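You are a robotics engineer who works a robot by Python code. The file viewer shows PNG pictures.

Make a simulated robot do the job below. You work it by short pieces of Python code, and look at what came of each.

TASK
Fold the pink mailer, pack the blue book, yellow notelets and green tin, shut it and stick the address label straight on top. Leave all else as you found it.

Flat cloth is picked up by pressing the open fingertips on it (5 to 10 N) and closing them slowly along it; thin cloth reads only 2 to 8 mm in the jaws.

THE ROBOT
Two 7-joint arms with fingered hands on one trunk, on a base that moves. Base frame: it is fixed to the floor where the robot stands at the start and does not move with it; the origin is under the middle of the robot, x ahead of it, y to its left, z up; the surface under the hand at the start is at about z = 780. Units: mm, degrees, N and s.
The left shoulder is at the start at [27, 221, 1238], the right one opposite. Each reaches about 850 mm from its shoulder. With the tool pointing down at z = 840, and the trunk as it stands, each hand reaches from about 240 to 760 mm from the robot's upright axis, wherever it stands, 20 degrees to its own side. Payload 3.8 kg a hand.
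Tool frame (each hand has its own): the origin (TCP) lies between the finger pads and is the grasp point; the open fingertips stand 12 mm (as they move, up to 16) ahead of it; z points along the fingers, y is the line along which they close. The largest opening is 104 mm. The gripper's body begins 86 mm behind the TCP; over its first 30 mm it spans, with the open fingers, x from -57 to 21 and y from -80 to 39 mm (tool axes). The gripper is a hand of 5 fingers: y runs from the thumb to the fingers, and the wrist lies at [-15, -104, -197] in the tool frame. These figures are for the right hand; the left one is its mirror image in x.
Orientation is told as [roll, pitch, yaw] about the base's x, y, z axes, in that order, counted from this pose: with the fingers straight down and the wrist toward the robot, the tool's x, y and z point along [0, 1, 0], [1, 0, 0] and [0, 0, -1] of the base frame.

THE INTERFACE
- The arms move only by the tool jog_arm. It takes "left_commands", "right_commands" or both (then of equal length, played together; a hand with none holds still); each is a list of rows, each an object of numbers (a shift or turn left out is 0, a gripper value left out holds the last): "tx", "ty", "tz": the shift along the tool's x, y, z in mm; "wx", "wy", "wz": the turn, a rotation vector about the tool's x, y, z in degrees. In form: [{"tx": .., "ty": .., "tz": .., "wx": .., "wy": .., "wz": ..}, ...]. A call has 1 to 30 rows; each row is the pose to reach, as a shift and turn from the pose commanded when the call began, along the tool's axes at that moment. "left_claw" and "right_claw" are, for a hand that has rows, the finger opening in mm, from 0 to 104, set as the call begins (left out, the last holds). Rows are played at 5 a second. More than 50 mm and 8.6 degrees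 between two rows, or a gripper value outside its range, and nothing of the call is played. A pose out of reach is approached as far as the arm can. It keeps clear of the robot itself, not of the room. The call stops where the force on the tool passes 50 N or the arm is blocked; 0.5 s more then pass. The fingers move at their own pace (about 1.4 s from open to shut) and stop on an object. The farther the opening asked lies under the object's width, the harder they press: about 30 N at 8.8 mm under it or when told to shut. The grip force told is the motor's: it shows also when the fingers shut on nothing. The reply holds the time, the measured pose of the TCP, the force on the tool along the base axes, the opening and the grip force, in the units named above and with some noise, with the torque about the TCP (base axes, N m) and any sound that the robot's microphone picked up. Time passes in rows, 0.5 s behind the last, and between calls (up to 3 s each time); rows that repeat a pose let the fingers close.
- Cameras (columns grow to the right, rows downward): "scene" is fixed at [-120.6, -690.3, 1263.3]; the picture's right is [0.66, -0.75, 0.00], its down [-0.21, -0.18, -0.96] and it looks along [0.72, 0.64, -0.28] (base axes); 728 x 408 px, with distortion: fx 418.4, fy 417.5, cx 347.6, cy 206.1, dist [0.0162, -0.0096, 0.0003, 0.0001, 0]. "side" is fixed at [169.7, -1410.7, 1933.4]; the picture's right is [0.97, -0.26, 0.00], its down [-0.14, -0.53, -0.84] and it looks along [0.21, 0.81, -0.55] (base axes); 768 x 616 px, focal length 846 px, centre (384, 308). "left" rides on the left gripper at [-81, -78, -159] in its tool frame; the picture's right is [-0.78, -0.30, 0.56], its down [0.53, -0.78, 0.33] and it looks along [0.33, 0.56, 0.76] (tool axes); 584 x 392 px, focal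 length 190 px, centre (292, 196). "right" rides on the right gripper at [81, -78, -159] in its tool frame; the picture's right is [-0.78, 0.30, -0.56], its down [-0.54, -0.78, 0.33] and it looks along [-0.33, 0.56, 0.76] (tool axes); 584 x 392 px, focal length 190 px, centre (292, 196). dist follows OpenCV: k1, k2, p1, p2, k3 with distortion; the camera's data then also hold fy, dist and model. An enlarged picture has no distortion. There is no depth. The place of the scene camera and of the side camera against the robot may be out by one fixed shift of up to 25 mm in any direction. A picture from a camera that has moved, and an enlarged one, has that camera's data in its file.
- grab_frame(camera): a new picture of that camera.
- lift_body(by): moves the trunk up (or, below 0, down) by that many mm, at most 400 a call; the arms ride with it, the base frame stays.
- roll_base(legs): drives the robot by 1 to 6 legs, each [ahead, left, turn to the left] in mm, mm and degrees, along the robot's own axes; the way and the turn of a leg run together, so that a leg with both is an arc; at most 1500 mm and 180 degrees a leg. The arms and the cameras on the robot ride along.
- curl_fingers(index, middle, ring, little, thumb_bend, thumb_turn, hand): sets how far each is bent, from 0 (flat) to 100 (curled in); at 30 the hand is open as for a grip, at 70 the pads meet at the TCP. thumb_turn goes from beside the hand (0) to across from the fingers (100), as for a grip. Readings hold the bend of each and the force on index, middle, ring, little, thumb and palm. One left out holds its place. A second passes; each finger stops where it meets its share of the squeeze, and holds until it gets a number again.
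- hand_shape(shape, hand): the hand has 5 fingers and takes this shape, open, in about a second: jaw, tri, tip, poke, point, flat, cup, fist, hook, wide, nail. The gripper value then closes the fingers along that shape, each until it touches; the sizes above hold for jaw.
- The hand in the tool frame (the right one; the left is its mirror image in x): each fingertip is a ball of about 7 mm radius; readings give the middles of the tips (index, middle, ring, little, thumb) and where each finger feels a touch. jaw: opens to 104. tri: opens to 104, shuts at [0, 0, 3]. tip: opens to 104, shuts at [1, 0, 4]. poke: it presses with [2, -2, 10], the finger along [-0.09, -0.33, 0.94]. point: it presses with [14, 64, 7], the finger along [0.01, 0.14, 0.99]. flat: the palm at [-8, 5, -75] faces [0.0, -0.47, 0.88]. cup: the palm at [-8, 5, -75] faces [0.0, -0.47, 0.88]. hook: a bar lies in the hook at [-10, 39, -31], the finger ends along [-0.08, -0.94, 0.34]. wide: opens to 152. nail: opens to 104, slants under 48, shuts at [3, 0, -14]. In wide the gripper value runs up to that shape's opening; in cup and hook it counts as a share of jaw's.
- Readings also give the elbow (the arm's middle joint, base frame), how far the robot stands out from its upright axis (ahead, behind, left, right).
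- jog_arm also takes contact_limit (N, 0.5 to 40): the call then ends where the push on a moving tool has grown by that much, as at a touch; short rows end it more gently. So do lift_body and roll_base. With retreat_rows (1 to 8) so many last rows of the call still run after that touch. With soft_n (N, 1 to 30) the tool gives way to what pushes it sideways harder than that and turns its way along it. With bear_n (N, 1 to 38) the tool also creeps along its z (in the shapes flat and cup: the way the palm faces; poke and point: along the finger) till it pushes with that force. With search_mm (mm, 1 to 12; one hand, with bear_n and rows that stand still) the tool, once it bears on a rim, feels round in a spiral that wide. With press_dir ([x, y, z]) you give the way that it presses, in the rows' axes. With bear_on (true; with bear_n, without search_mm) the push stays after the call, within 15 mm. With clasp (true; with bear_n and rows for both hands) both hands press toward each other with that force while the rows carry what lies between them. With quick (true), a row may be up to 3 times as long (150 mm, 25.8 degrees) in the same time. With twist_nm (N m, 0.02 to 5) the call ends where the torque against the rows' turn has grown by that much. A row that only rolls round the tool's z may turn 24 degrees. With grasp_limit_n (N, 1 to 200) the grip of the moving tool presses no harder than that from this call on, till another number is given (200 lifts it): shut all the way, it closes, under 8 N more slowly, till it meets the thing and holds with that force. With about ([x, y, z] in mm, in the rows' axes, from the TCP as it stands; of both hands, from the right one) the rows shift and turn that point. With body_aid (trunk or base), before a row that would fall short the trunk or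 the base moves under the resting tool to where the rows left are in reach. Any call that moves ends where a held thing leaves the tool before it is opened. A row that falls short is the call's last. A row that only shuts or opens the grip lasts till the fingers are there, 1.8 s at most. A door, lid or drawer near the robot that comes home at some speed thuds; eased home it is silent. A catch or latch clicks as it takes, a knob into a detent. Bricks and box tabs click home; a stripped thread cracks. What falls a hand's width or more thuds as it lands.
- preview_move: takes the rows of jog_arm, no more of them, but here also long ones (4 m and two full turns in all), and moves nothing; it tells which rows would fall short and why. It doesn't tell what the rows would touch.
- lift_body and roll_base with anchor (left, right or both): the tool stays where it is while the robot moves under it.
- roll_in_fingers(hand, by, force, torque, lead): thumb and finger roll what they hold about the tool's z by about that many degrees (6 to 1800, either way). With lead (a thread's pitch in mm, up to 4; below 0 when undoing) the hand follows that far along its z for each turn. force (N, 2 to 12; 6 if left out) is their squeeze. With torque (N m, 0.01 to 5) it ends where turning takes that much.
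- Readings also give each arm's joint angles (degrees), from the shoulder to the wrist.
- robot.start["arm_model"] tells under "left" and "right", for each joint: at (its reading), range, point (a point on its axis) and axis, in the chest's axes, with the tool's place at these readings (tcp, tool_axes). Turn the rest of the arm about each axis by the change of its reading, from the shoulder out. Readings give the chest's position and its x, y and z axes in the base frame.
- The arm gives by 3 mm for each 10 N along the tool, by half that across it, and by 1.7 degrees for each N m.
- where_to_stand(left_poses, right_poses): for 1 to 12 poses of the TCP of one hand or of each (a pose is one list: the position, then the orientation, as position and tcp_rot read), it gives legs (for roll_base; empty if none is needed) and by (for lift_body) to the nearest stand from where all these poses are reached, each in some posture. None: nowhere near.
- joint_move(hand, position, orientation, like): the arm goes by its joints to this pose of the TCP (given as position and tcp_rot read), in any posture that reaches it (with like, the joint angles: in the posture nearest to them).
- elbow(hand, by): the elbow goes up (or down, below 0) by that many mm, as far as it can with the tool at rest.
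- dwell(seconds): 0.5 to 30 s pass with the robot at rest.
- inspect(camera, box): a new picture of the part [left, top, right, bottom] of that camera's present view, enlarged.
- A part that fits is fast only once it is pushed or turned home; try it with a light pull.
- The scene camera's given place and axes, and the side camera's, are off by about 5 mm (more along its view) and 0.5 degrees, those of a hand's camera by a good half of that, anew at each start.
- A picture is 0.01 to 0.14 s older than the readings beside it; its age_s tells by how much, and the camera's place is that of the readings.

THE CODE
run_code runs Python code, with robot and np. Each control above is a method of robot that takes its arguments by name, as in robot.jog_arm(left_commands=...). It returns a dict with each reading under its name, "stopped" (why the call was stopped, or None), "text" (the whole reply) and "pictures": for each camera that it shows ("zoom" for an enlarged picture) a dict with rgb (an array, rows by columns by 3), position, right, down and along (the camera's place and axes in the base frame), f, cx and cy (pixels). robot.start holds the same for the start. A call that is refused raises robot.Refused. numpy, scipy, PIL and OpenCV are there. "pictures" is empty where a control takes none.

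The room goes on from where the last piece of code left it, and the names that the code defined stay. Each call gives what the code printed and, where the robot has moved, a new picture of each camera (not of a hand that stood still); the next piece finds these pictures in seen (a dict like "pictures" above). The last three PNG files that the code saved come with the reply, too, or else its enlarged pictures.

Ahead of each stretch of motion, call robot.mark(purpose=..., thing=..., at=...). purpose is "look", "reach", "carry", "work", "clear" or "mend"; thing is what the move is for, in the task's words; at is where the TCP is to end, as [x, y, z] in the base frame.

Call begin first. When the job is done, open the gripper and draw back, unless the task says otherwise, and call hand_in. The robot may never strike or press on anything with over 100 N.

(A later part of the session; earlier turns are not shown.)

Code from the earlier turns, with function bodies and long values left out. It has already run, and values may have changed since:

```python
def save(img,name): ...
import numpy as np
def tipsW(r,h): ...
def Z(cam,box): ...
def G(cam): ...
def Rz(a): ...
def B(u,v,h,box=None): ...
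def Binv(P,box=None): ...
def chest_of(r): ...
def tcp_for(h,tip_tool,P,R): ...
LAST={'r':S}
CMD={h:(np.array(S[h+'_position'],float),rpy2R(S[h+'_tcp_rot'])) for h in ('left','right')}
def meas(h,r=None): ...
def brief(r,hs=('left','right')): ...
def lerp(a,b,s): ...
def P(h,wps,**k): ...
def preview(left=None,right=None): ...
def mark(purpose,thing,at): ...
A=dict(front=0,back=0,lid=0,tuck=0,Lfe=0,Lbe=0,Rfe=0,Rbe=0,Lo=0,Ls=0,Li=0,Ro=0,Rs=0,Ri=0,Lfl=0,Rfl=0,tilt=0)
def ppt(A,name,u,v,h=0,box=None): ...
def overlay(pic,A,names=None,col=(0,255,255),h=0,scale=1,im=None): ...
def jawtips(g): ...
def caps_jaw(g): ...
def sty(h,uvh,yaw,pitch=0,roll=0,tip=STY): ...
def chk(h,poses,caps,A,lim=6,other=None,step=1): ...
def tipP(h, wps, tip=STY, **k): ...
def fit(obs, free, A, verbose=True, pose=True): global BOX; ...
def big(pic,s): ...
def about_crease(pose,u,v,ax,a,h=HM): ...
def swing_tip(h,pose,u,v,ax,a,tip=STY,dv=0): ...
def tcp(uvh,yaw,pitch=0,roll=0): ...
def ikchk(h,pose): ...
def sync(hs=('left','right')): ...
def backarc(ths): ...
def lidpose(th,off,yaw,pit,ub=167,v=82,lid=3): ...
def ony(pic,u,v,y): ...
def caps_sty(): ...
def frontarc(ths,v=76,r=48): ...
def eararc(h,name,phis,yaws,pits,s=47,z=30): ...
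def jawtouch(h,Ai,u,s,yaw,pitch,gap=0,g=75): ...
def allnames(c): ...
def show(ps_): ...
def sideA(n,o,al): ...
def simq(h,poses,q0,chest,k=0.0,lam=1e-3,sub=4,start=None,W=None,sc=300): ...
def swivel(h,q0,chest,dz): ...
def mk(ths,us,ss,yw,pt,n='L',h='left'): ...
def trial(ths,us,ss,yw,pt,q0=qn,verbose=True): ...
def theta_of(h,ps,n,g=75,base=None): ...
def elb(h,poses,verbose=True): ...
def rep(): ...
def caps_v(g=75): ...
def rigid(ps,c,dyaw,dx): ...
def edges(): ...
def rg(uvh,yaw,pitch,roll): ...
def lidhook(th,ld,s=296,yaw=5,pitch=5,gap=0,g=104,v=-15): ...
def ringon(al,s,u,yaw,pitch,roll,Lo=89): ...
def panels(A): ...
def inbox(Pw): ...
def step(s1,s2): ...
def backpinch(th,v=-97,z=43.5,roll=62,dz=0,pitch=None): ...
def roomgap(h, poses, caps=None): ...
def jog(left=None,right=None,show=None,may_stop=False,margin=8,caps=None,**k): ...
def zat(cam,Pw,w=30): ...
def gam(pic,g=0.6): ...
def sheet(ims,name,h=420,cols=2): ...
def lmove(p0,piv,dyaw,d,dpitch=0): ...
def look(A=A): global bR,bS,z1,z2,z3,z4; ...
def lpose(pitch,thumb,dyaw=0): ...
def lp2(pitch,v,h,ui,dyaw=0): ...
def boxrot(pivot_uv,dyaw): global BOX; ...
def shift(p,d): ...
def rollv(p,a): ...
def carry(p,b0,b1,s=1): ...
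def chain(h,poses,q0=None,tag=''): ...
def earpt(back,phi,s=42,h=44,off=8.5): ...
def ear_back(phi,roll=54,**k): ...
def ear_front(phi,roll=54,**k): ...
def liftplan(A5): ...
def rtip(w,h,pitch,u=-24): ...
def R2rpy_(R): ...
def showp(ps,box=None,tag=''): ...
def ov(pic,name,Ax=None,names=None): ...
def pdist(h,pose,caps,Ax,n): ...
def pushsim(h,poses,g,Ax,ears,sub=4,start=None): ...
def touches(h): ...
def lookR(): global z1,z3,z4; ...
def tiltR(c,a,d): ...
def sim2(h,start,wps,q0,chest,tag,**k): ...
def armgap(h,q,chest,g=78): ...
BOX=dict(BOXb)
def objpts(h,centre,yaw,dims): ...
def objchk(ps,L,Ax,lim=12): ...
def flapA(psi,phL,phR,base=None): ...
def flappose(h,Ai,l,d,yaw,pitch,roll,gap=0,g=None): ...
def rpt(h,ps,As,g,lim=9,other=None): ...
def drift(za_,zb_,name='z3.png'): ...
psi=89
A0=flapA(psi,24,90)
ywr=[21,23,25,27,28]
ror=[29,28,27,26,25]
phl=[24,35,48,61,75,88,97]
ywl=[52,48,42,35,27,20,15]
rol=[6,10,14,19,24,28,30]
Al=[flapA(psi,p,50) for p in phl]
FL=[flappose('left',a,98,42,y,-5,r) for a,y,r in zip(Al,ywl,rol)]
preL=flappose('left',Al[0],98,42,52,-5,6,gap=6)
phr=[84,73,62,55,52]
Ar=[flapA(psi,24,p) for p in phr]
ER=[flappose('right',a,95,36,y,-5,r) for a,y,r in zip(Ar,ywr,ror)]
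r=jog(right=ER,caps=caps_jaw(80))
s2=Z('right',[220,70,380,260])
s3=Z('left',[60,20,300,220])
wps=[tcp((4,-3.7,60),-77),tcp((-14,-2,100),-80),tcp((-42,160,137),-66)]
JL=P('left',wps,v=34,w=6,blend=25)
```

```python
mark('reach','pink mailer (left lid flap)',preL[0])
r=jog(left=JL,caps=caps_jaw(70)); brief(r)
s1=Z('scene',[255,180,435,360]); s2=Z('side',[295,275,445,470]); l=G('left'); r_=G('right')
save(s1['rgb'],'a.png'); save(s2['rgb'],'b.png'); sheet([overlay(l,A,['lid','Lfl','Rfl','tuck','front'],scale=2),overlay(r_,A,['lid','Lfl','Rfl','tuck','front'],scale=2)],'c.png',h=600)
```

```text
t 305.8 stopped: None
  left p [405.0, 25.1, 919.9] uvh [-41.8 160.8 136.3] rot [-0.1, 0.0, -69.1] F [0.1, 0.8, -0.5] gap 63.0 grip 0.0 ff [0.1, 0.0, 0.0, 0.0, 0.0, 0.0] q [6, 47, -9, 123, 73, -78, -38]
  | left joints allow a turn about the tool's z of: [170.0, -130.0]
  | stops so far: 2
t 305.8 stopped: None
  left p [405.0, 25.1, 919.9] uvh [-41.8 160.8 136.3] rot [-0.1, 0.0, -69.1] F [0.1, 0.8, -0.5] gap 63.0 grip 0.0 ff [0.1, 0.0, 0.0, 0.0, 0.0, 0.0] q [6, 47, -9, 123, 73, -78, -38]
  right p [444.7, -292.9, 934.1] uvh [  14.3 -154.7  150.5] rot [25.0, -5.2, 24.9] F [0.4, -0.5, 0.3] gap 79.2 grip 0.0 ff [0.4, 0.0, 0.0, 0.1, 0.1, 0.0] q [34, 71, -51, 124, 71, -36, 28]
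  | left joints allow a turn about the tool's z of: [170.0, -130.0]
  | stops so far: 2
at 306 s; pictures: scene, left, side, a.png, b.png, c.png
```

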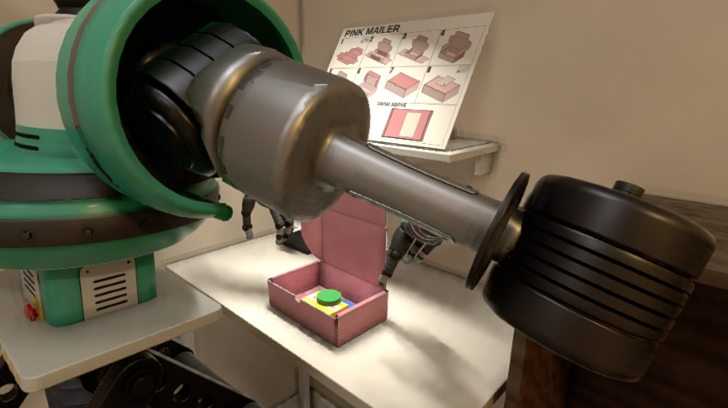

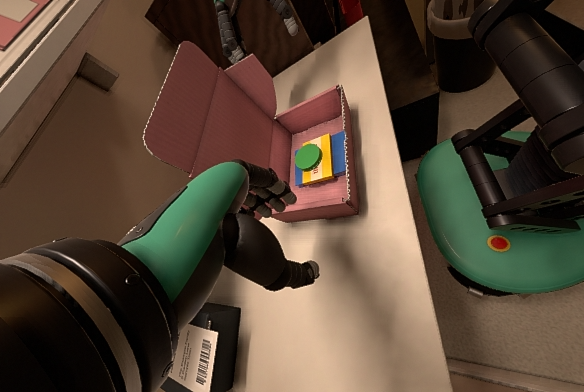

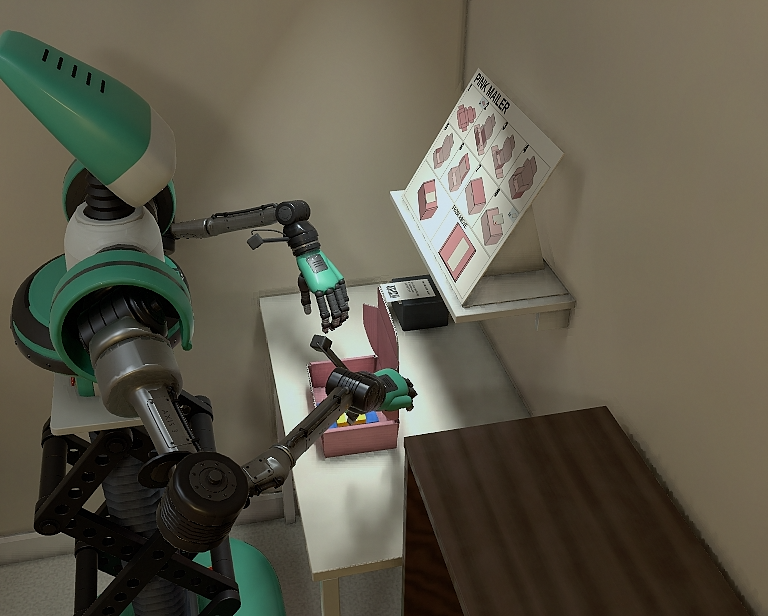

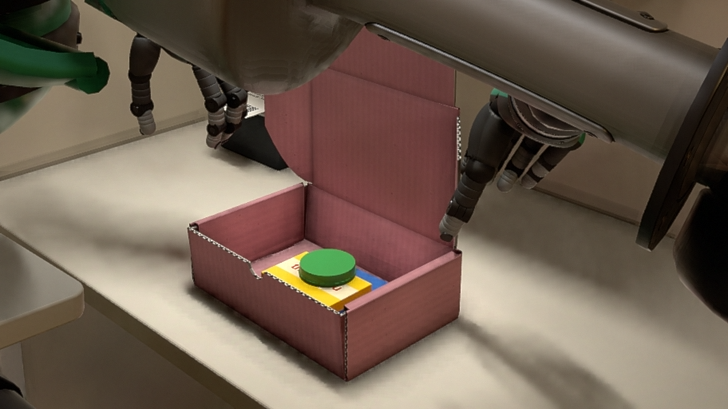

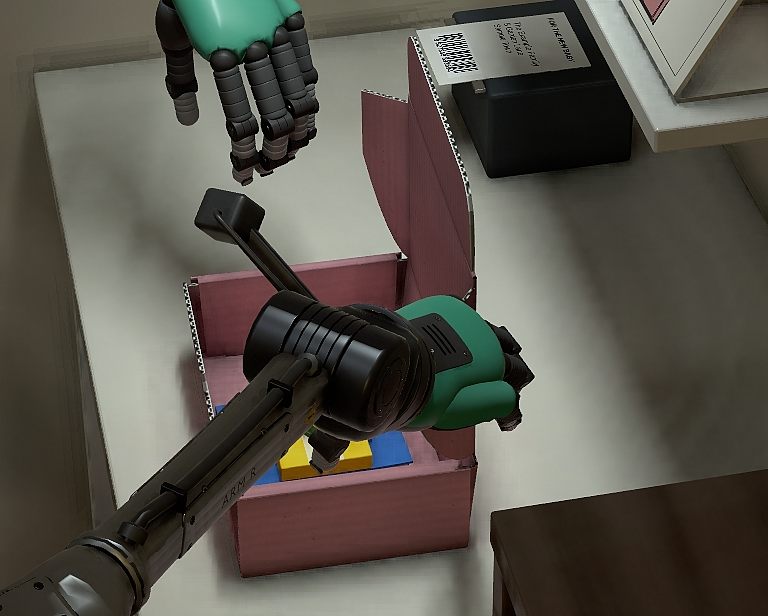

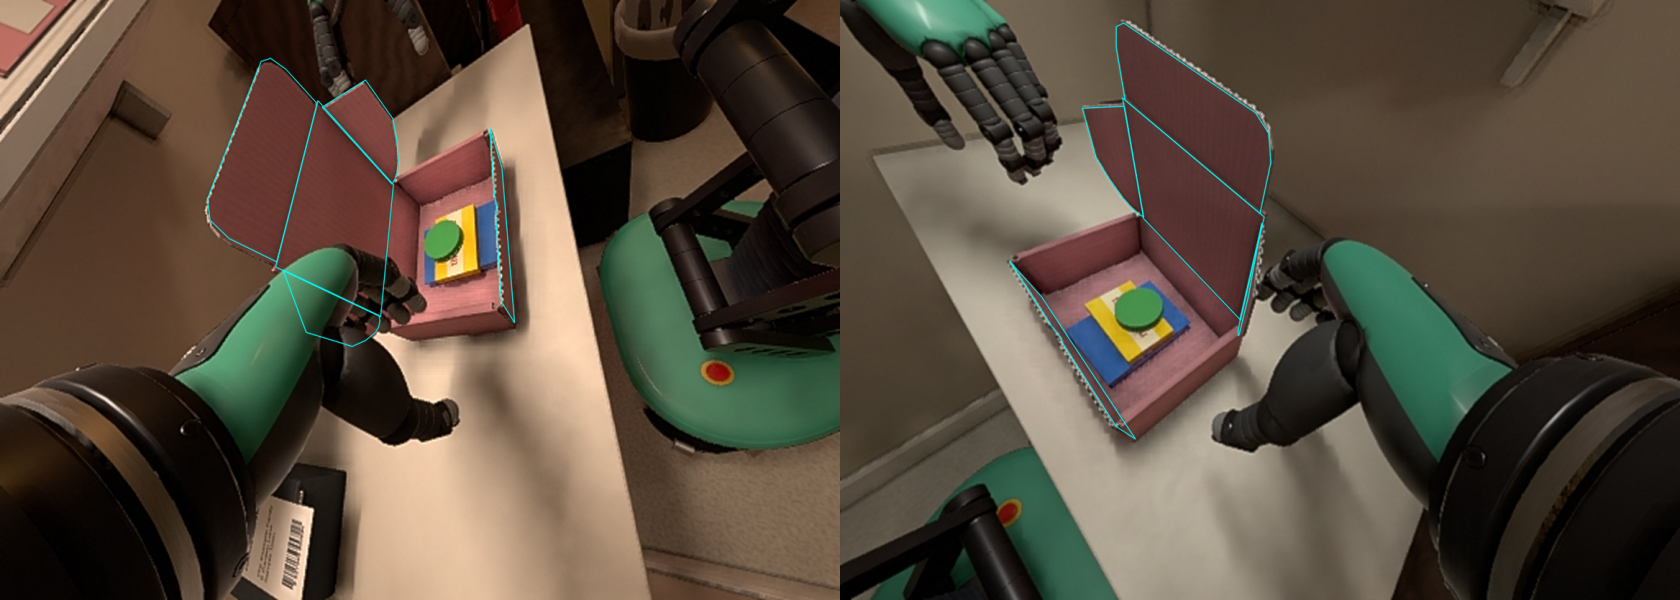

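```python
psi=89
phl=[24,36,49,62,75,87,97]; phr=[53,58,67,75,83,90,97]
ywl=[52,48,42,35,27,20,15]; rol=[6,10,14,19,24,28,30]
ywr=[28,26,24,22,20,18,16]; ror=[25,26,27,28,29,30,30]
Al=[flapA(psi,a,b) for a,b in zip(phl,phr)]
dl=[41,40.5,40,39,38,37,36]; dr=[36,36,35.5,35,34,33.5,33]
FL=[flappose('left',a,98,d,y,-5,r) for a,d,y,r in zip(Al,dl,ywl,rol)]
FR=[flappose('right',a,94,d,y,-5,r) for a,d,y,r in zip(Al,dr,ywr,ror)]
rpt('left',FL,Al,80,other=[('right',p,caps_jaw(80)) for p in FR]); rpt('right',FR,Al,80)
preL=flappose('left',Al[0],98,41,52,-5,6,gap=7)
wps=[tcp((-5,200,150),-61),shift(preL,(-6,32,6)),preL,FL[0]]
JL=P('left',wps,v=30,w=6,blend=18)
showp(JL)
chk('left',JL,caps_jaw(80),Al[0],lim=9)
chain('left',JL+FL); chain('right',FR)
print(roomgap('left',JL+FL,caps_jaw(80)))
# drag
pss=[84,76,68,60,52,45,39,34,31]
As2=[flapA(p,97,97) for p in pss]
SL=[flappose('left',a,98,36,15,-5,30) for a in As2]; SR=[flappose('right',a,94,33,16,-5,30) for a in As2]
rpt('left',SL,As2,80,other=[('right',p,caps_jaw(80)) for p in SR]); rpt('right',SR,As2,80)
chain('left',JL+FL+SL); chain('right',FR+SR)
print(roomgap('left',JL+FL+SL,caps_jaw(80)),roomgap('right',FR+SR,caps_jaw(80)))
```

```text
0 [ 65. 137. 159.] {'indextip|Lfl': -0.0, 'index2|Lfl': 0.4}
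1 [ 57. 134. 159.] {'indextip|Lfl': -0.0, 'index2|Lfl': 1.2}
2 [ 50. 129. 158.] {'indextip|Lfl': -0.0, 'index2|Lfl': 2.0}
3 [ 44. 122. 158.] {'indextip|Lfl': -0.0, 'index2|Lfl': 2.9}
4 [ 40. 115. 158.] {'indextip|Lfl': -0.0, 'index2|Lfl': 3.6}
5 [ 38. 107. 158.] {'indextip|Lfl': -0.0, 'index2|Lfl': 4.2}
6 [ 37. 101. 158.] {'indextip|Lfl': -0.0, 'index2|Lfl': 4.3}
0 [  51. -125.  154.] {'indextip|Rfl': -0.0, 'index2|Rfl': 3.8}
1 [  48. -123.  154.] {'indextip|Rfl': -0.0, 'index2|Rfl': 4.0}
2 [  45. -118.  154.] {'indextip|Rfl': -0.0, 'index2|Rfl': 4.2}
3 [  43. -114.  154.] {'indextip|Rfl': 0.0, 'index2|Rfl': 4.4}
4 [  42. -109.  154.] {'indextip|Rfl': -0.0, 'index2|Rfl': 4.4}
5 [  41. -105.  154.] {'indextip|Rfl': -0.0, 'index2|Rfl': 4.5}
6 [  41. -101.  154.] {'indextip|Rfl': -0.0, 'index2|Rfl': 4.3}

   [-33.5 169.5 139.7] [ -0.   0. -68.]
   [-16.6 187.5 145.8] [ -0.  -0. -66.]
   [  3.3 201.7 152.4] [ -1.  -1. -62.]
   [ 24.1 208.3 158.7] [ -4.  -3. -58.]
   [ 43.4 201.9 161.8] [ -6.  -5. -55.]
   [ 46.3 184.6 158.7] [ -6.  -5. -55.]
   [ 41.3 178.5 157.9] [ -6.  -5. -55.]
5 {'indextip|Lfl': 7.0, 'index2|Lfl': 7.5}
6 {'indextip|Lfl': -0.0, 'index2|Lfl': 0.4}
 14 elbow [ 61. 218. 991.] [ 150.  269. 1040.] q [ -3.  34.  -1. 125.  60. -67.  11.] margin [ 63.  57. 136.  19.  87.  35. 134.] err 0.0 maxstep 9.0
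 7 elbow [ 133. -655. 1124.] [ 140. -648. 1145.] q [ 26.  68. -49. 131.  45. -37.  59.] margin [ 92.  76.  96.  13.  94.  78. 113.] err 0.0 maxstep 6.0
{'cab': (477.8, 'indextip', 13), 'shelf': (67.3, 'wmotor', 5), 'wallL': (30.0, 'elbow', 1), 'wallB': (217.4, 'little1', 5), 'disp': (120.9, 'ringtip', 4), 'table': (195.2, 'palm', 13)}
0 [ 29. 101. 154.] {'indextip|Lfl': -0.0, 'index2|Lfl': 4.2}
1 [ 17. 101. 147.] {'indextip|Lfl': -0.0, 'index2|Lfl': 4.1}
2 [  5. 101. 138.] {'indextip|Lfl': -0.0, 'index2|Lfl': 3.9}
3 [ -5. 101. 127.] {'indextip|Lfl': -0.0, 'index2|Lfl': 3.8}
4 [-13. 101. 115.] {'indextip|Lfl': -0.0, 'index2|Lfl': 3.7}
5 [-19. 101. 104.] {'indextip|Lfl': -0.0, 'index2|Lfl': 3.6}
6 [-23. 101.  94.] {'indextip|Lfl': -0.0, 'index2|Lfl': 3.5}
7 [-26. 101.  85.] {'indextip|Lfl': -0.0, 'index2|Lfl': 3.5, 'middletip|Ls': 7.1, 'middletip|Lo': 7.8}
8 [-27. 101.  80.] {'indextip|Lfl': -0.0, 'middletip|Ls': 2.9, 'middletip|Lo': 3.1, 'index2|Lfl': 3.4, 'middletip|Li': 6.9, 'indextip|Ls': 8.6}
0 [  32. -101.  151.] {'indextip|Rfl': -0.0, 'index2|Rfl': 4.2}
1 [  20. -101.  144.] {'indextip|Rfl': -0.0, 'index2|Rfl': 4.1}
2 [   9. -101.  135.] {'indextip|Rfl': -0.0, 'index2|Rfl': 3.9}
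3 [  -0. -101.  125.] {'indextip|Rfl': -0.0, 'index2|Rfl': 3.8}
4 [  -9. -101.  114.] {'indextip|Rfl': -0.0, 'index2|Rfl': 3.7}
5 [ -14. -101.  103.] {'indextip|Rfl': -0.0, 'index2|Rfl': 3.6}
6 [ -18. -101.   94.] {'indextip|Rfl': -0.0, 'index2|Rfl': 3.5}
7 [ -21. -101.   85.] {'indextip|Rfl': -0.0, 'index2|Rfl': 3.4, 'middletip|Rs': 7.5, 'middletip|Ro': 8.1}
8 [ -22. -101.   80.] {'indextip|Rfl': 0.0, 'index2|Rfl': 3.4, 'middletip|Rs': 3.4, 'middletip|Ro': 3.6, 'middletip|Ri': 7.4}
 23 elbow [-23. 209. 991.] [ 150.  269. 1040.] q [-22.  32.   2. 127.  59. -55.  -0.] margin [ 44.  55. 136.  15.  87.  35. 134.] err 0.0 maxstep 9.0
 16 elbow [  97. -655. 1110.] [ 140. -648. 1145.] q [  9.  68. -50. 132.  20. -29.  71.] margin [ 75.  76.  96.   9.  94.  78. 101.] err 0.0 maxstep 6.0
{'cab': (477.8, 'indextip', 13), 'shelf': (67.3, 'wmotor', 5), 'wallL': (30.0, 'elbow', 1), 'wallB': (217.4, 'little1', 5), 'disp': (120.9, 'ringtip', 4), 'table': (116.8, 'palm', 22)} {'cab': (36.5, 'wmotor', 0), 'shelf': (128.9, 'palm', 0), 'wallL': (605.3, 'indextip', 15), 'wallB': (266.9, 'little1', 0), 'disp': (377.0, 'indextip', 6), 'table': (117.3, 'palm', 15)}
at 306 s; pictures: none, as the robot has not moved
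```

```python
JL1=JL+FL[1:3]; JR1=[CMD['right']]*len(JL)+FR[1:3]
mark('work','pink mailer (lid flaps)',FL[-1][0])
r=jog(left=JL1,right=JR1,left_claw=80,caps=caps_jaw(80)); brief(r); touches('left'); touches('right')
A.update(Al[2])
def look(names=('lid','Lfl','Rfl','tuck','front','Lo','Ro')):
    global s1,s2,l,r_
    s1=Z('scene',[255,180,435,360]); s2=Z('side',[295,275,445,470]); l=G('left'); r_=G('right')
    save(overlay(s1,A,names,scale=1.5),'a.png'); save(overlay(s2,A,names,scale=1.3),'b.png'); sheet([overlay(l,A,names,scale=2),overlay(r_,A,names,scale=2)],'c.png',h=600)
look()
```

```text
t 308.1 stopped: None
  left p [465.6, 25.8, 939.9] uvh [ 18.7 164.7 156.3] rot [-14.0, -5.1, -44.9] F [0.6, 0.9, 0.9] gap 80.7 grip 0.0 ff [0.1, 0.0, 0.1, 0.2, 0.1, 0.0] q [13, 40, -7, 112, 73, -77, -19]
  right p [435.7, -281.6, 936.2] uvh [   4.7 -143.9  152.6] rot [27.0, -4.9, 21.4] F [0.1, 0.3, -1.1] gap 79.2 grip 0.0 ff [0.5, 0.1, 0.1, 0.0, 0.0, 0.0] q [32, 72, -51, 127, 64, -35, 38]
  | left joints allow a turn about the tool's z of: [160.0, -90.0]
  | right joints allow a turn about the tool's z of: [140.0, -10.0]
  | stops so far: 2
t 308.1 stopped: None
  left p [465.6, 25.8, 939.9] uvh [ 18.7 164.7 156.3] rot [-14.0, -5.1, -44.9] F [0.6, 0.9, 0.9] gap 80.7 grip 0.0 ff [0.1, 0.0, 0.1, 0.2, 0.1, 0.0] q [13, 40, -7, 112, 73, -77, -19]
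  right p [435.7, -281.6, 936.2] uvh [   4.7 -143.9  152.6] rot [27.0, -4.9, 21.4] F [0.1, 0.3, -1.1] gap 79.2 grip 0.0 ff [0.5, 0.1, 0.1, 0.0, 0.0, 0.0] q [32, 72, -51, 127, 64, -35, 38]
  | left joints allow a turn about the tool's z of: [160.0, -90.0]
  | right joints allow a turn about the tool's z of: [140.0, -10.0]
  | stops so far: 2
Traceback (most recent call last):
  File "code275", line 3, in <module>
    r=jog(left=JL1,right=JR1,left_claw=80,caps=caps_jaw(80)); brief(r); touches('left'); touches('right')
                                                                        ~~~~~~~^^^^^^^^
  File "code217", line 5, in touches
    r=LAST['r']; p,R=meas(h,r); print(h,'tips',Binv(tipsW(r,h)).round(1).tolist(),'\n  touch',[None if t is None else Binv(p+R@np.array(t)).round(1).tolist() for t in r[h+'_touch']])
                                                                                                                                                                       ~^^^^^^^^^^^^
KeyError: 'left_touch'
at 308 s; pictures: scene, right, left, side
```

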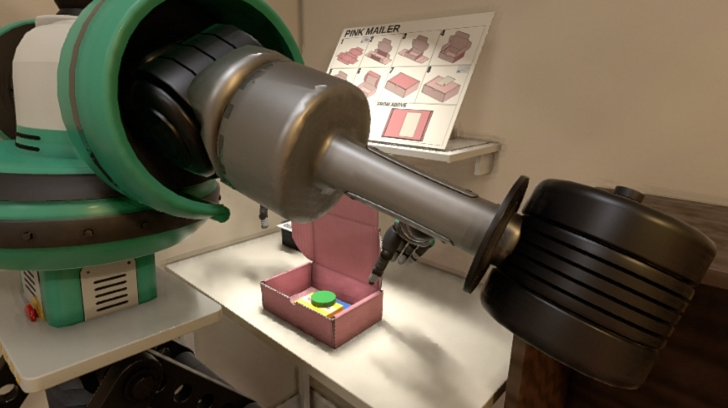

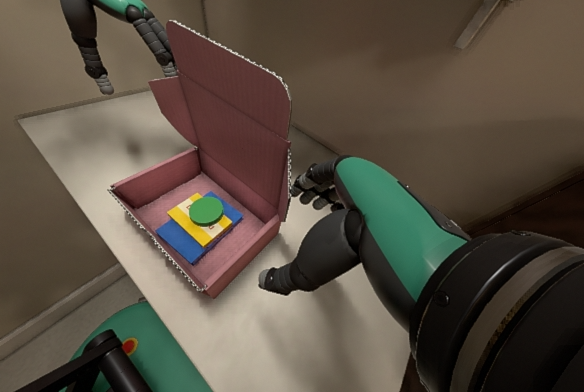

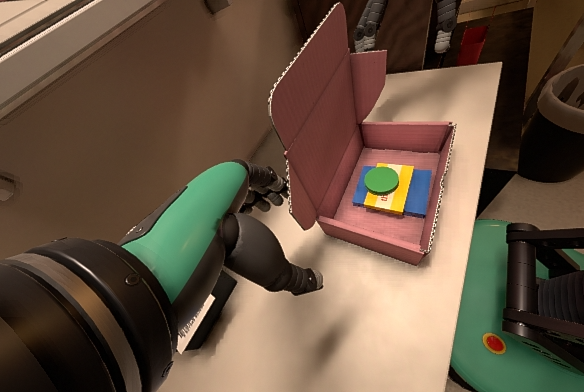

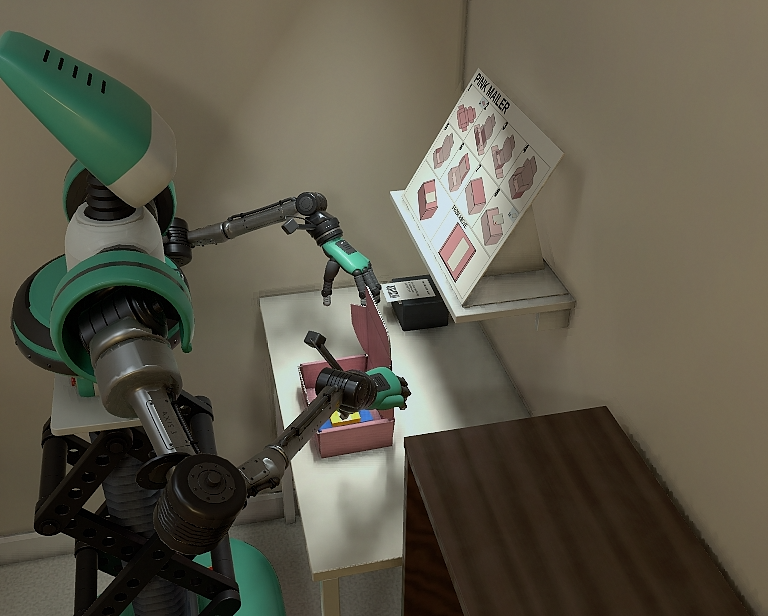

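```python
def touches(h):
    r=LAST['r']; p,R=meas(h,r); print(h,'tips',Binv(tipsW(r,h)).round(1).tolist(),'\n  touch',[None if t is None else Binv(p+R@np.array(t)).round(1).tolist() for t in r.get(h+'_touch',[])])
touches('left'); touches('right')
zr=Z('right',[95,10,335,310]); zl=Z('left',[255,0,475,275]); s2=Z('side',[280,275,430,470]); s1=Z('scene',[245,180,425,360])
save(gam(zr)['rgb'],'a.png'); save(gam(zl)['rgb'],'b.png'); save(s2['rgb'],'c.png')
print(zr['rgb'].shape,zl['rgb'].shape,s2['rgb'].shape)
```

```text
left tips [[48.8, 128.7, 158.3], [61.2, 140.5, 154.0], [71.3, 152.8, 154.6], [84.2, 165.2, 163.8], [-16.6, 196.2, 149.5]] 
  touch []
right tips [[45.3, -117.5, 155.8], [50.8, -131.8, 148.5], [59.2, -146.0, 144.7], [65.6, -163.9, 149.6], [-39.7, -162.6, 146.1]] 
  touch [[39.9, -113.9, 155.3], None, None, None, None]
(392, 584, 3) (392, 584, 3) (616, 768, 3)
at 308 s; pictures: a.png, b.png, c.png
```

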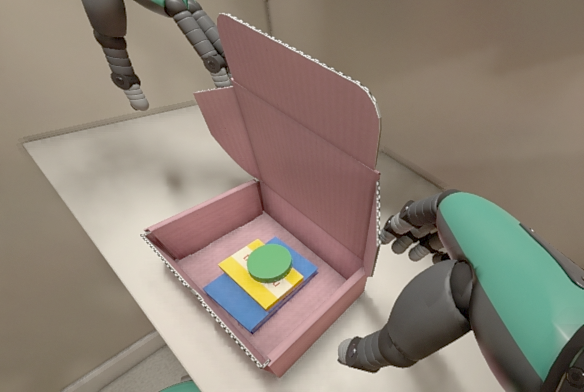

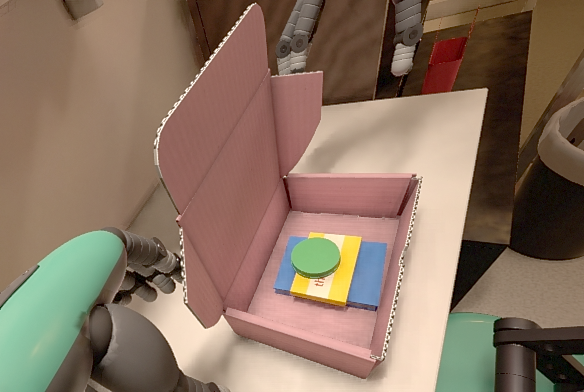

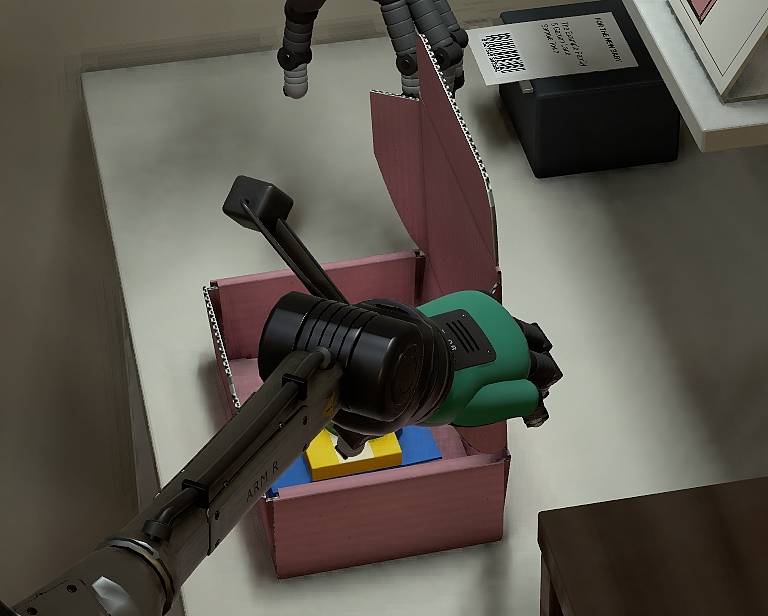

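```python
BOX0=dict(BOX)
obs=[(zr,194,92,'Lfl',241,150.5,0),(zr,233,86,'Lfl',259.5,96.5,0),(zr,257,180,'lid',134.5,96.5,0),(zr,379,172,'lid',266,-96.5,0),(zr,141,233,'front',-132.3,105.3,-1.5),(zr,265,368,'front',-132.3,-105.3,-1.5),
(zl,322,72,'Rfl',241,-150.5,0),(zl,272,76,'Rfl',259.5,-96.5,0),(zl,284,177,'lid',134.5,-96.5,0),(zl,419,178,'front',-132.3,-105.3,-1.5),(zl,381,360,'front',-132.3,105.3,-1.5),(zl,178,216,'lid',266,96.5,0),
(s2,371,92,'Lfl',241,150.5,0),(s2,419,98,'Lfl',259.5,96.5,0),(s2,425,255,'lid',134.5,96.5,0),(s2,205,288,'front',-132.3,105.3,-1.5)]
fit(obs,['lid','Lfl','Rfl','front'],A)
touches('left'); touches('right')
for h,n in (('left','Lfl'),('right','Rfl')):
    print(pdist(h,meas(h),caps_jaw(80),A,n))
sheet([overlay(zr,A,scale=2),overlay(zl,A,scale=2)],'a.png',h=650)
save(overlay(s2,A,scale=1.5),'b.png')
```

```text
c [ 420.8 -132.2] yaw -0.07 {'lid': np.float64(6.6), 'Lfl': np.float64(23.1), 'Rfl': np.float64(48.8), 'front': np.float64(89.8)} err [0.9 1.7 4.5 2.6 0.8 3.1 1.4 3.3 2.8 2.  1.6 2.7 2.4 2.2 2.6 1.8]
left tips [[72.9, 120.6, 158.3], [85.9, 131.8, 154.0], [96.6, 143.6, 154.6], [110.0, 155.3, 163.8], [11.0, 191.3, 149.5]] 
  touch []
right tips [[56.9, -125.1, 155.8], [61.7, -139.6, 148.5], [69.4, -154.3, 144.7], [74.9, -172.4, 149.6], [-30.3, -165.8, 146.1]] 
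  touch [[51.7, -121.2, 155.3], None, None, None, None]
(np.float64(-1.3955475106136053), 'indextip', array([228.95220414, 119.11257565,  -8.60445249]))
(np.float64(0.561536186823286), 'indextip', array([ 226.74213888, -130.25464143,  -10.56153619]))
at 308 s; pictures: a.png, b.png
```

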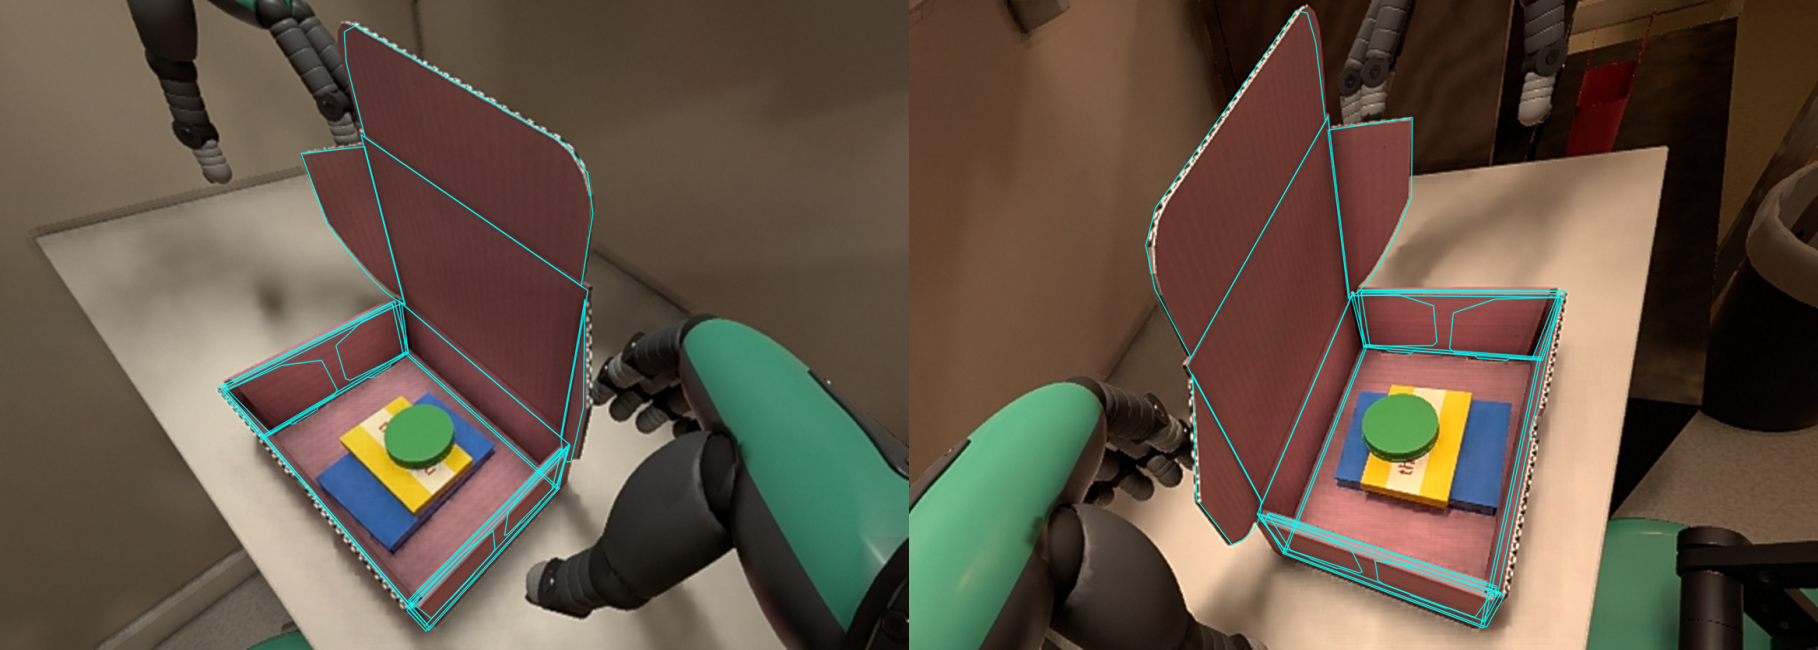

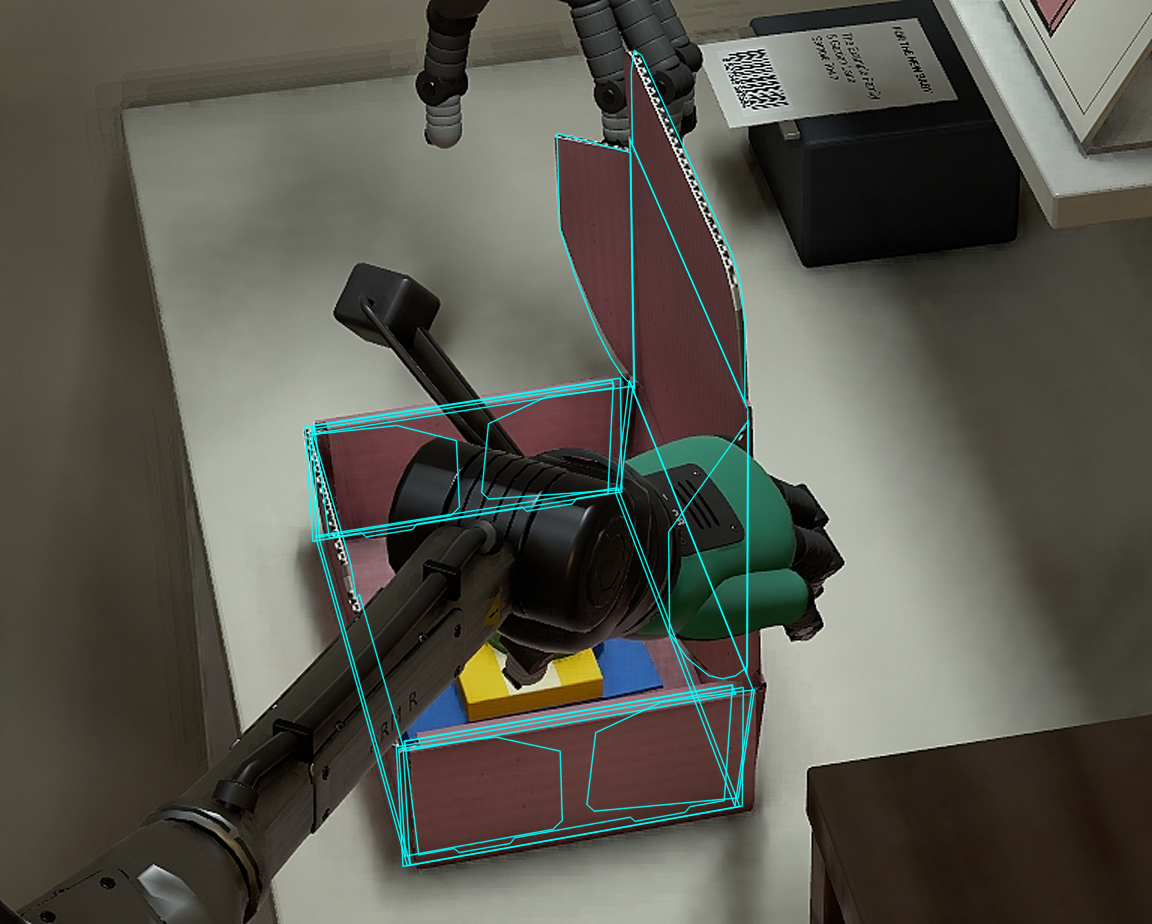

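```python
def Rs(h,al,be,yaw):
    # finger axis leaning al toward +u and be toward the box's middle; yaw = toe-in of the hand
    sg=1 if h=='left' else -1
    z=np.array([np.tan(np.radians(al)),-sg*np.tan(np.radians(be)),-1.]); z/=np.linalg.norm(z)
    y=np.array([np.cos(np.radians(yaw)),-sg*np.sin(np.radians(yaw)),0.]); y=y-z*(y@z); y/=np.linalg.norm(y)
    return Rz(BOX['yaw'])@np.stack([np.cross(y,z),y,z],1)
def albe(h,R):
    sg=1 if h=='left' else -1; z=R[:,2]@Rz(BOX['yaw']); return np.degrees(np.arctan2(z[0],-z[2])).round(1),np.degrees(np.arctan2(-sg*z[1],-z[2])).round(1)
print(albe('left',CMD['left'][1]),albe('right',CMD['right'][1]))
IDX=lambda g:[c for c in caps_jaw(g) if c[0] in('index2','indextip')]
def sidepose(h,Ai,u,hh,R,g=80,gap=0):
    sg=1 if h=='left' else -1; n='Lfl' if h=='left' else 'Rfl'
    for v in np.arange(175,85,-0.25):
        ps=(tcp_for(h,jawtips(g)[0],B(u,sg*v,hh),R),R)
        if pdist(h,ps,IDX(g),Ai,n)[0]<=gap: break
    return ps
def edge_u(Ai,l=95,d=54,n='Lfl'): return Binv(ppt(Ai,n,131.7+l,(96.5+d)*(1 if n=='Lfl' else -1),-1.5))[0]
phl=[23,34,45,56,67,78,88,97]; phr=[49,56,63,69,76,83,90,97]; pp=[90,92,94,95,95,94,92,90]
als=[28,28,27,25,22,18,15,12]; bes=[2,2,3,6,10,14,18,21]; yws=[42,41,39,37,34,31,28,25]; su=[7,7,7.5,8,8.5,9,9.5,10]
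Al=[flapA(p,a,b) for p,a,b in zip(pp,phl,phr)]
FL=[sidepose('left',a,edge_u(a)+s,152,Rs('left',al,be,y)) for a,s,al,be,y in zip(Al,su,als,bes,yws)]
for p,a in zip(FL,Al): print(pdist('left',p,IDX(80),a,'Lfl'))
rpt('left',FL,Al,80)
ywr=[24,23,22,21,20,19,18,17]; ror=[27,27,28,28,29,29,30,30]; dr=[45,45,44.5,44,43.5,43,42.5,42]
FR=[flappose('right',a,94,d,y,-5,r) for a,d,y,r in zip(Al,dr,ywr,ror)]
rpt('right',FR,Al,80,other=[('left',p,caps_jaw(80)) for p in FL])
preL=shift(FL[0],(0,5,0))
mid=lerp(CMD['left'],preL,0.55); mid=(tcp_for('left',jawtips(80)[0],B(76,155,154),mid[1]),mid[1])
JL=P('left',[mid,preL],v=25,w=6,blend=8); rpt('left',JL,[A]*len(JL),80)
pss=[83,75,67,59,51,44,39,36]
As2=[flapA(p,97,97) for p in pss]
def flap2(h,Ai,l,d,R,g=80):
    sg=1 if h=='left' else -1; q=Binv(ppt(Ai,'Lfl' if h=='left' else 'Rfl',131.7+l,sg*(96.5+d),-10)); return (tcp_for(h,jawtips(g)[0],B(*q),R),R)
L_=pdist('left',FL[-1],[IDX(80)[1]],Al[-1],'Lfl')[2]; print(L_)
SL=[flap2('left',a,L_[0]-131.7,L_[1]-96.5,FL[-1][1]) for a in As2]; SR=[flap2('right',a,94,42,FR[-1][1]) for a in As2]
rpt('left',SL,As2,80,other=[('right',p,caps_jaw(80)) for p in SR]); rpt('right',SR,As2,80)
ch=chest_of(LAST['r'])
chain('left',JL+FL); chain('left',JL+FL+SL); chain('right',FR+SR)
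print(roomgap('left',JL+FL+SL,caps_jaw(80)))
preview(left=JL+FL+SL)
```

```text
(np.float64(-6.5), np.float64(13.5)) (np.float64(-6.0), np.float64(26.9))
(np.float64(-0.0991002522876876), 'index2', array([236.09269548, 157.64188639,  -4.94081835]))
(np.float64(-0.13464525841421082), 'index2', array([235.11197054, 157.17314298,  -6.11730866]))
(np.float64(-0.09962108998408858), 'index2', array([233.86322458, 156.01206538,  -7.93788855]))
(np.float64(-0.02629243142104709), 'index2', array([233.07811153, 154.00751119,  -9.59952044]))
(np.float64(-0.18803904181064368), 'index2', array([232.99778052, 151.03511897, -10.29235358]))
(np.float64(-0.14769257902173116), 'indextip', array([220.07609193, 142.57826764,  -9.85230742]))
(np.float64(-0.051301629361493184), 'indextip', array([221.39312409, 141.09801703,  -9.94869837]))
(np.float64(-0.20916379793652595), 'indextip', array([222.88369537, 139.40691506,  -9.7908362 ]))
0 [ 62. 154. 152.] {'index2|Lfl': -0.1, 'indextip|Lfl': 2.5}
1 [ 56. 150. 152.] {'index2|Lfl': -0.1, 'indextip|Lfl': 2.7}
2 [ 52. 143. 152.] {'index2|Lfl': -0.1, 'indextip|Lfl': 3.2}
3 [ 48. 135. 152.] {'index2|Lfl': -0.0, 'indextip|Lfl': 3.0}
4 [ 43. 124. 152.] {'index2|Lfl': -0.2, 'indextip|Lfl': 1.2}
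5 [ 39. 114. 152.] {'indextip|Lfl': -0.1, 'index2|Lfl': 0.6}
6 [ 35. 106. 152.] {'indextip|Lfl': -0.1, 'index2|Lfl': 2.1}
7 [ 32.  99. 152.] {'indextip|Lfl': -0.2, 'index2|Lfl': 2.8}
0 [  48. -132.  155.] {'indextip|Rfl': -0.0, 'index2|Rfl': 3.9}
1 [  47. -129.  156.] {'indextip|Rfl': -0.0, 'index2|Rfl': 3.8}
2 [  47. -124.  157.] {'indextip|Rfl': -0.0, 'index2|Rfl': 4.0}
3 [  46. -120.  158.] {'indextip|Rfl': -0.0, 'index2|Rfl': 4.0}
4 [  44. -115.  158.] {'indextip|Rfl': -0.0, 'index2|Rfl': 4.3}
5 [  41. -110.  157.] {'indextip|Rfl': -0.0, 'index2|Rfl': 4.3}
6 [  37. -105.  156.] {'indextip|Rfl': -0.0, 'index2|Rfl': 4.5}
7 [  33. -100.  155.] {'indextip|Rfl': -0.0, 'index2|Rfl': 4.3}
0 [ 74. 125. 158.] {'indextip|Lfl': 1.3, 'index2|Lfl': 2.4}
1 [ 75. 135. 156.] {'indextip|Lfl': 5.9, 'index2|Lfl': 5.9}
2 [ 75. 145. 155.] {'index2|Lfl': 9.0}
3 [ 75. 152. 154.] {}
4 [ 72. 156. 153.] {'index2|Lfl': 7.5}
5 [ 67. 158. 153.] {'index2|Lfl': 4.7, 'indextip|Lfl': 8.9}
6 [ 64. 159. 152.] {'index2|Lfl': 4.5, 'indextip|Lfl': 7.5}
7 [ 62. 159. 152.] {'index2|Lfl': 4.9, 'indextip|Lfl': 7.1}
[222.88369537 139.40691506  -9.7908362 ]
0 [ 22. 100. 146.] {'indextip|Lfl': -0.0, 'index2|Lfl': 2.9}
1 [ 10. 100. 138.] {'indextip|Lfl': -0.0, 'index2|Lfl': 2.7}
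2 [  0. 100. 128.] {'indextip|Lfl': -0.0, 'index2|Lfl': 2.5}
3 [ -8. 100. 117.] {'indextip|Lfl': -0.0, 'index2|Lfl': 2.4}
4 [-15. 100. 104.] {'indextip|Lfl': -0.0, 'index2|Lfl': 2.2}
5 [-20. 100.  93.] {'indextip|Lfl': -0.0, 'index2|Lfl': 2.1, 'index1|Lfl': 9.0}
6 [-22. 100.  84.] {'indextip|Lfl': -0.0, 'index2|Lfl': 2.0, 'index1|Lfl': 8.5}
7 [-23. 100.  79.] {'indextip|Lfl': -0.0, 'index2|Lfl': 2.0, 'middletip|Ls': 5.7, 'middletip|Lo': 6.2, 'indextip|Ls': 8.1, 'index1|Lfl': 8.3}
0 [  22. -100.  149.] {'indextip|Rfl': -0.0, 'index2|Rfl': 4.2}
1 [  10. -100.  141.] {'indextip|Rfl': -0.0, 'index2|Rfl': 4.0}
2 [  -0. -100.  131.] {'indextip|Rfl': -0.0, 'index2|Rfl': 3.9}
3 [  -9. -100.  119.] {'indextip|Rfl': -0.0, 'index2|Rfl': 3.7}
4 [ -16. -100.  107.] {'indextip|Rfl': -0.0, 'index2|Rfl': 3.6}
5 [ -21. -100.   95.] {'indextip|Rfl': -0.0, 'index2|Rfl': 3.5}
6 [ -24. -100.   87.] {'indextip|Rfl': -0.0, 'index2|Rfl': 3.5, 'middletip|Rs': 8.2}
7 [ -25. -100.   82.] {'indextip|Rfl': -0.0, 'index2|Rfl': 3.4, 'middletip|Rs': 3.6, 'middletip|Ro': 4.1, 'middletip|Ri': 7.4}
 16 elbow [-25. 158. 972.] [ 115.  253. 1018.] q [-20.  20.   5. 136.  44. -59.  -8.] margin [ 44.  43. 139.   8.  93.  40. 132.] err 0.0 maxstep 7.0
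 24 elbow [-94. 151. 972.] [ 115.  253. 1018.] q [-36.  19.   4. 134.  49. -43. -21.] margin [ 30.  42. 139.   6.  93.  40. 132.] err 0.0 maxstep 7.0
 16 elbow [  97. -659. 1119.] [ 132. -652. 1154.] q [ 10.  71. -51. 133.  24. -27.  66.] margin [ 76.  73.  96.   8.  93.  79. 106.] err 0.0 maxstep 4.0
{'cab': (484.3, 'indextip', 15), 'shelf': (101.9, 'palm', 0), 'wallL': (47.4, 'elbow', 2), 'wallB': (242.5, 'little1', 0), 'disp': (125.3, 'ringtip', 3), 'table': (124.8, 'palm', 23)}
preview: every row is in reach
left fingertips at the last pose, as now bent (base frame): [[397.0, -33.0, 863.0], [404.0, -18.0, 859.0], [410.0, -2.0, 859.0], [415.0, 16.0, 868.0], [315.0, 4.0, 833.0]]
at 308 s; pictures: scene, side
```

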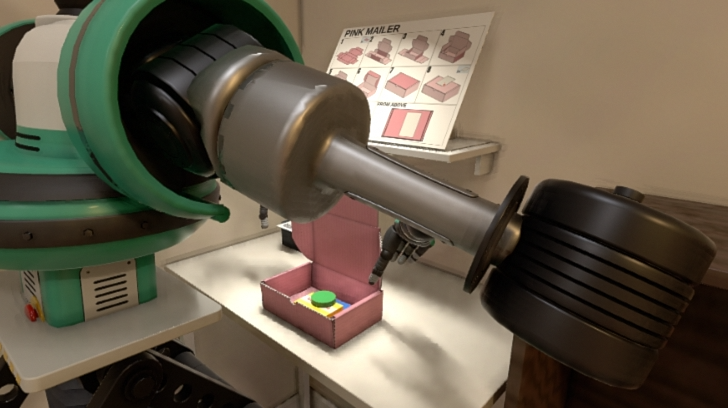

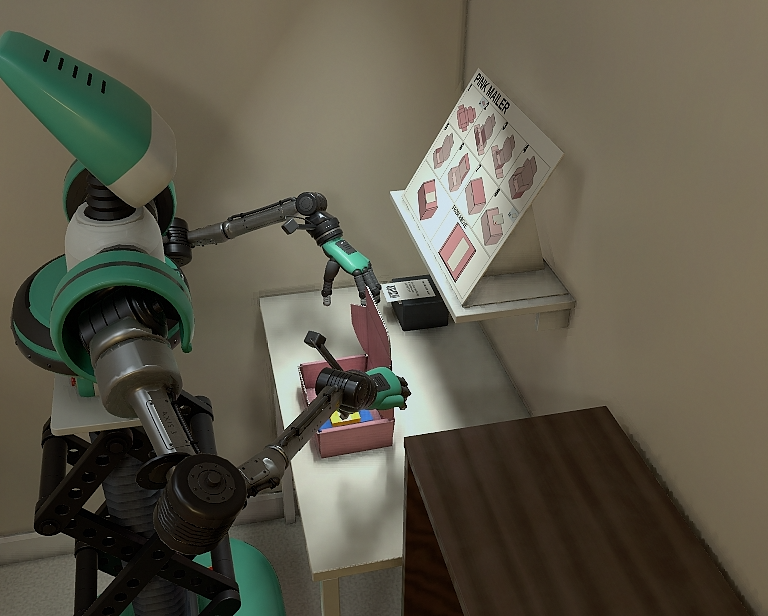

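```python
FL=[sidepose('left',a,edge_u(a)+s,150,Rs('left',al,be,y)) for a,s,al,be,y in zip(Al,su,als,bes,yws)]
FR=[flappose('right',a,93,d,y,-5,r) for a,d,y,r in zip(Al,dr,ywr,ror)]
preL=shift(FL[0],(0,4,0))
mid=lerp(CMD['left'],preL,0.6); mid=(tcp_for('left',jawtips(80)[0],B(76,154,152),mid[1]),mid[1])
JL=P('left',[mid,preL],v=25,w=6.5,blend=8,n=7)+FL[0:2]
JR=P('right',[shift(CMD['right'],(1,-4,0)),shift(FR[0],(2,-2,0))],n=7,blend=2)+FR[0:2]
rpt('left',JL[:-1],[A]*len(JL),80); rpt('right',JR[:-1],[A]*len(JR),80)
mark('mend','pink mailer (lid flaps)',FL[1][0])
r=jog(left=JL,right=JR,caps=caps_jaw(80)); touches('left'); touches('right')
A.update(Al[1])
def look(names=('lid','Lfl','Rfl','tuck','front','Lo','Ro'),br=[95,10,335,310],bl=[255,0,475,275]):
    global s1,s2,zl,zr
    zr=Z('right',br); zl=Z('left',bl); s2=Z('side',[280,275,430,470]); s1=Z('scene',[245,180,425,360])
    sheet([overlay(gam(zr),A,names,scale=2),overlay(gam(zl),A,names,scale=2)],'a.png',h=650)
    save(overlay(s2,A,names,scale=1.3),'b.png'); save(overlay(s1,A,names,scale=1.5),'c.png')
look(bl=[200,0,475,330])
```

```text
0 [ 74. 126. 157.] {'indextip|Lfl': 1.5, 'index2|Lfl': 2.5}
1 [ 75. 136. 155.] {'index2|Lfl': 6.1, 'indextip|Lfl': 6.3}
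2 [ 76. 146. 154.] {'index2|Lfl': 8.7}
3 [ 74. 153. 152.] {'index2|Lfl': 7.9}
4 [ 69. 156. 151.] {'index2|Lfl': 4.0}
5 [ 64. 158. 150.] {'index2|Lfl': 3.4, 'indextip|Lfl': 6.9}
6 [ 62. 158. 150.] {'index2|Lfl': 3.9, 'indextip|Lfl': 6.2}
7 [ 62. 154. 150.] {'index2|Lfl': -0.1, 'indextip|Lfl': 2.9}
0 [  57. -127.  155.] {'indextip|Rfl': 2.1, 'index2|Rfl': 6.0}
1 [  57. -130.  155.] {'indextip|Rfl': 4.1, 'index2|Rfl': 7.9}
2 [  55. -131.  155.] {'indextip|Rfl': 4.0, 'index2|Rfl': 7.8}
3 [  53. -132.  154.] {'indextip|Rfl': 3.6, 'index2|Rfl': 7.5}
4 [  51. -133.  154.] {'indextip|Rfl': 3.3, 'index2|Rfl': 7.2}
5 [  50. -134.  154.] {'indextip|Rfl': 3.0, 'index2|Rfl': 6.9}
6 [  50. -134.  154.] {'indextip|Rfl': 2.9, 'index2|Rfl': 6.8}
7 [  48. -132.  154.] {'indextip|Rfl': 0.1, 'index2|Rfl': 4.0}
t 310.6 stopped: None
  left p [450.0, 54.4, 922.4] uvh [ 29.  186.6 138.8] rot [19.0, -21.0, -48.2] F [0.2, 1.8, -0.4] gap 80.8 grip 0.1 ff [1.2, 0.0, 0.1, 0.0, 0.0, 0.0] q [-21, 36, 7, 132, 52, -44, -37]
  right p [426.6, -286.1, 935.5] uvh [   6.  -153.9  151.9] rot [26.8, -5.0, 22.8] F [0.2, 0.0, -0.4] gap 79.1 grip 0.0 ff [0.6, 0.0, 0.0, 0.0, 0.1, 0.0] q [31, 74, -51, 127, 66, -33, 35]
  | left joints allow a turn about the tool's z of: [240.0, -40.0]
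  | right joints allow a turn about the tool's z of: [140.0, 0.0]
  | stops so far: 2
left tips [[54.9, 149.8, 150.4], [67.6, 162.0, 156.0], [74.7, 173.6, 164.4], [79.3, 183.4, 181.3], [0.7, 220.1, 119.7]] 
  touch [[50.2, 140.3, 164.0], None, None, None, None]
right tips [[47.2, -128.6, 155.2], [52.3, -143.0, 147.9], [60.4, -157.5, 144.2], [66.3, -175.5, 149.1], [-38.9, -171.4, 145.3]] 
  touch [[42.8, -124.9, 154.7], None, None, None, None]
at 311 s; pictures: scene, right, left, side, a.png, b.png, c.png
```

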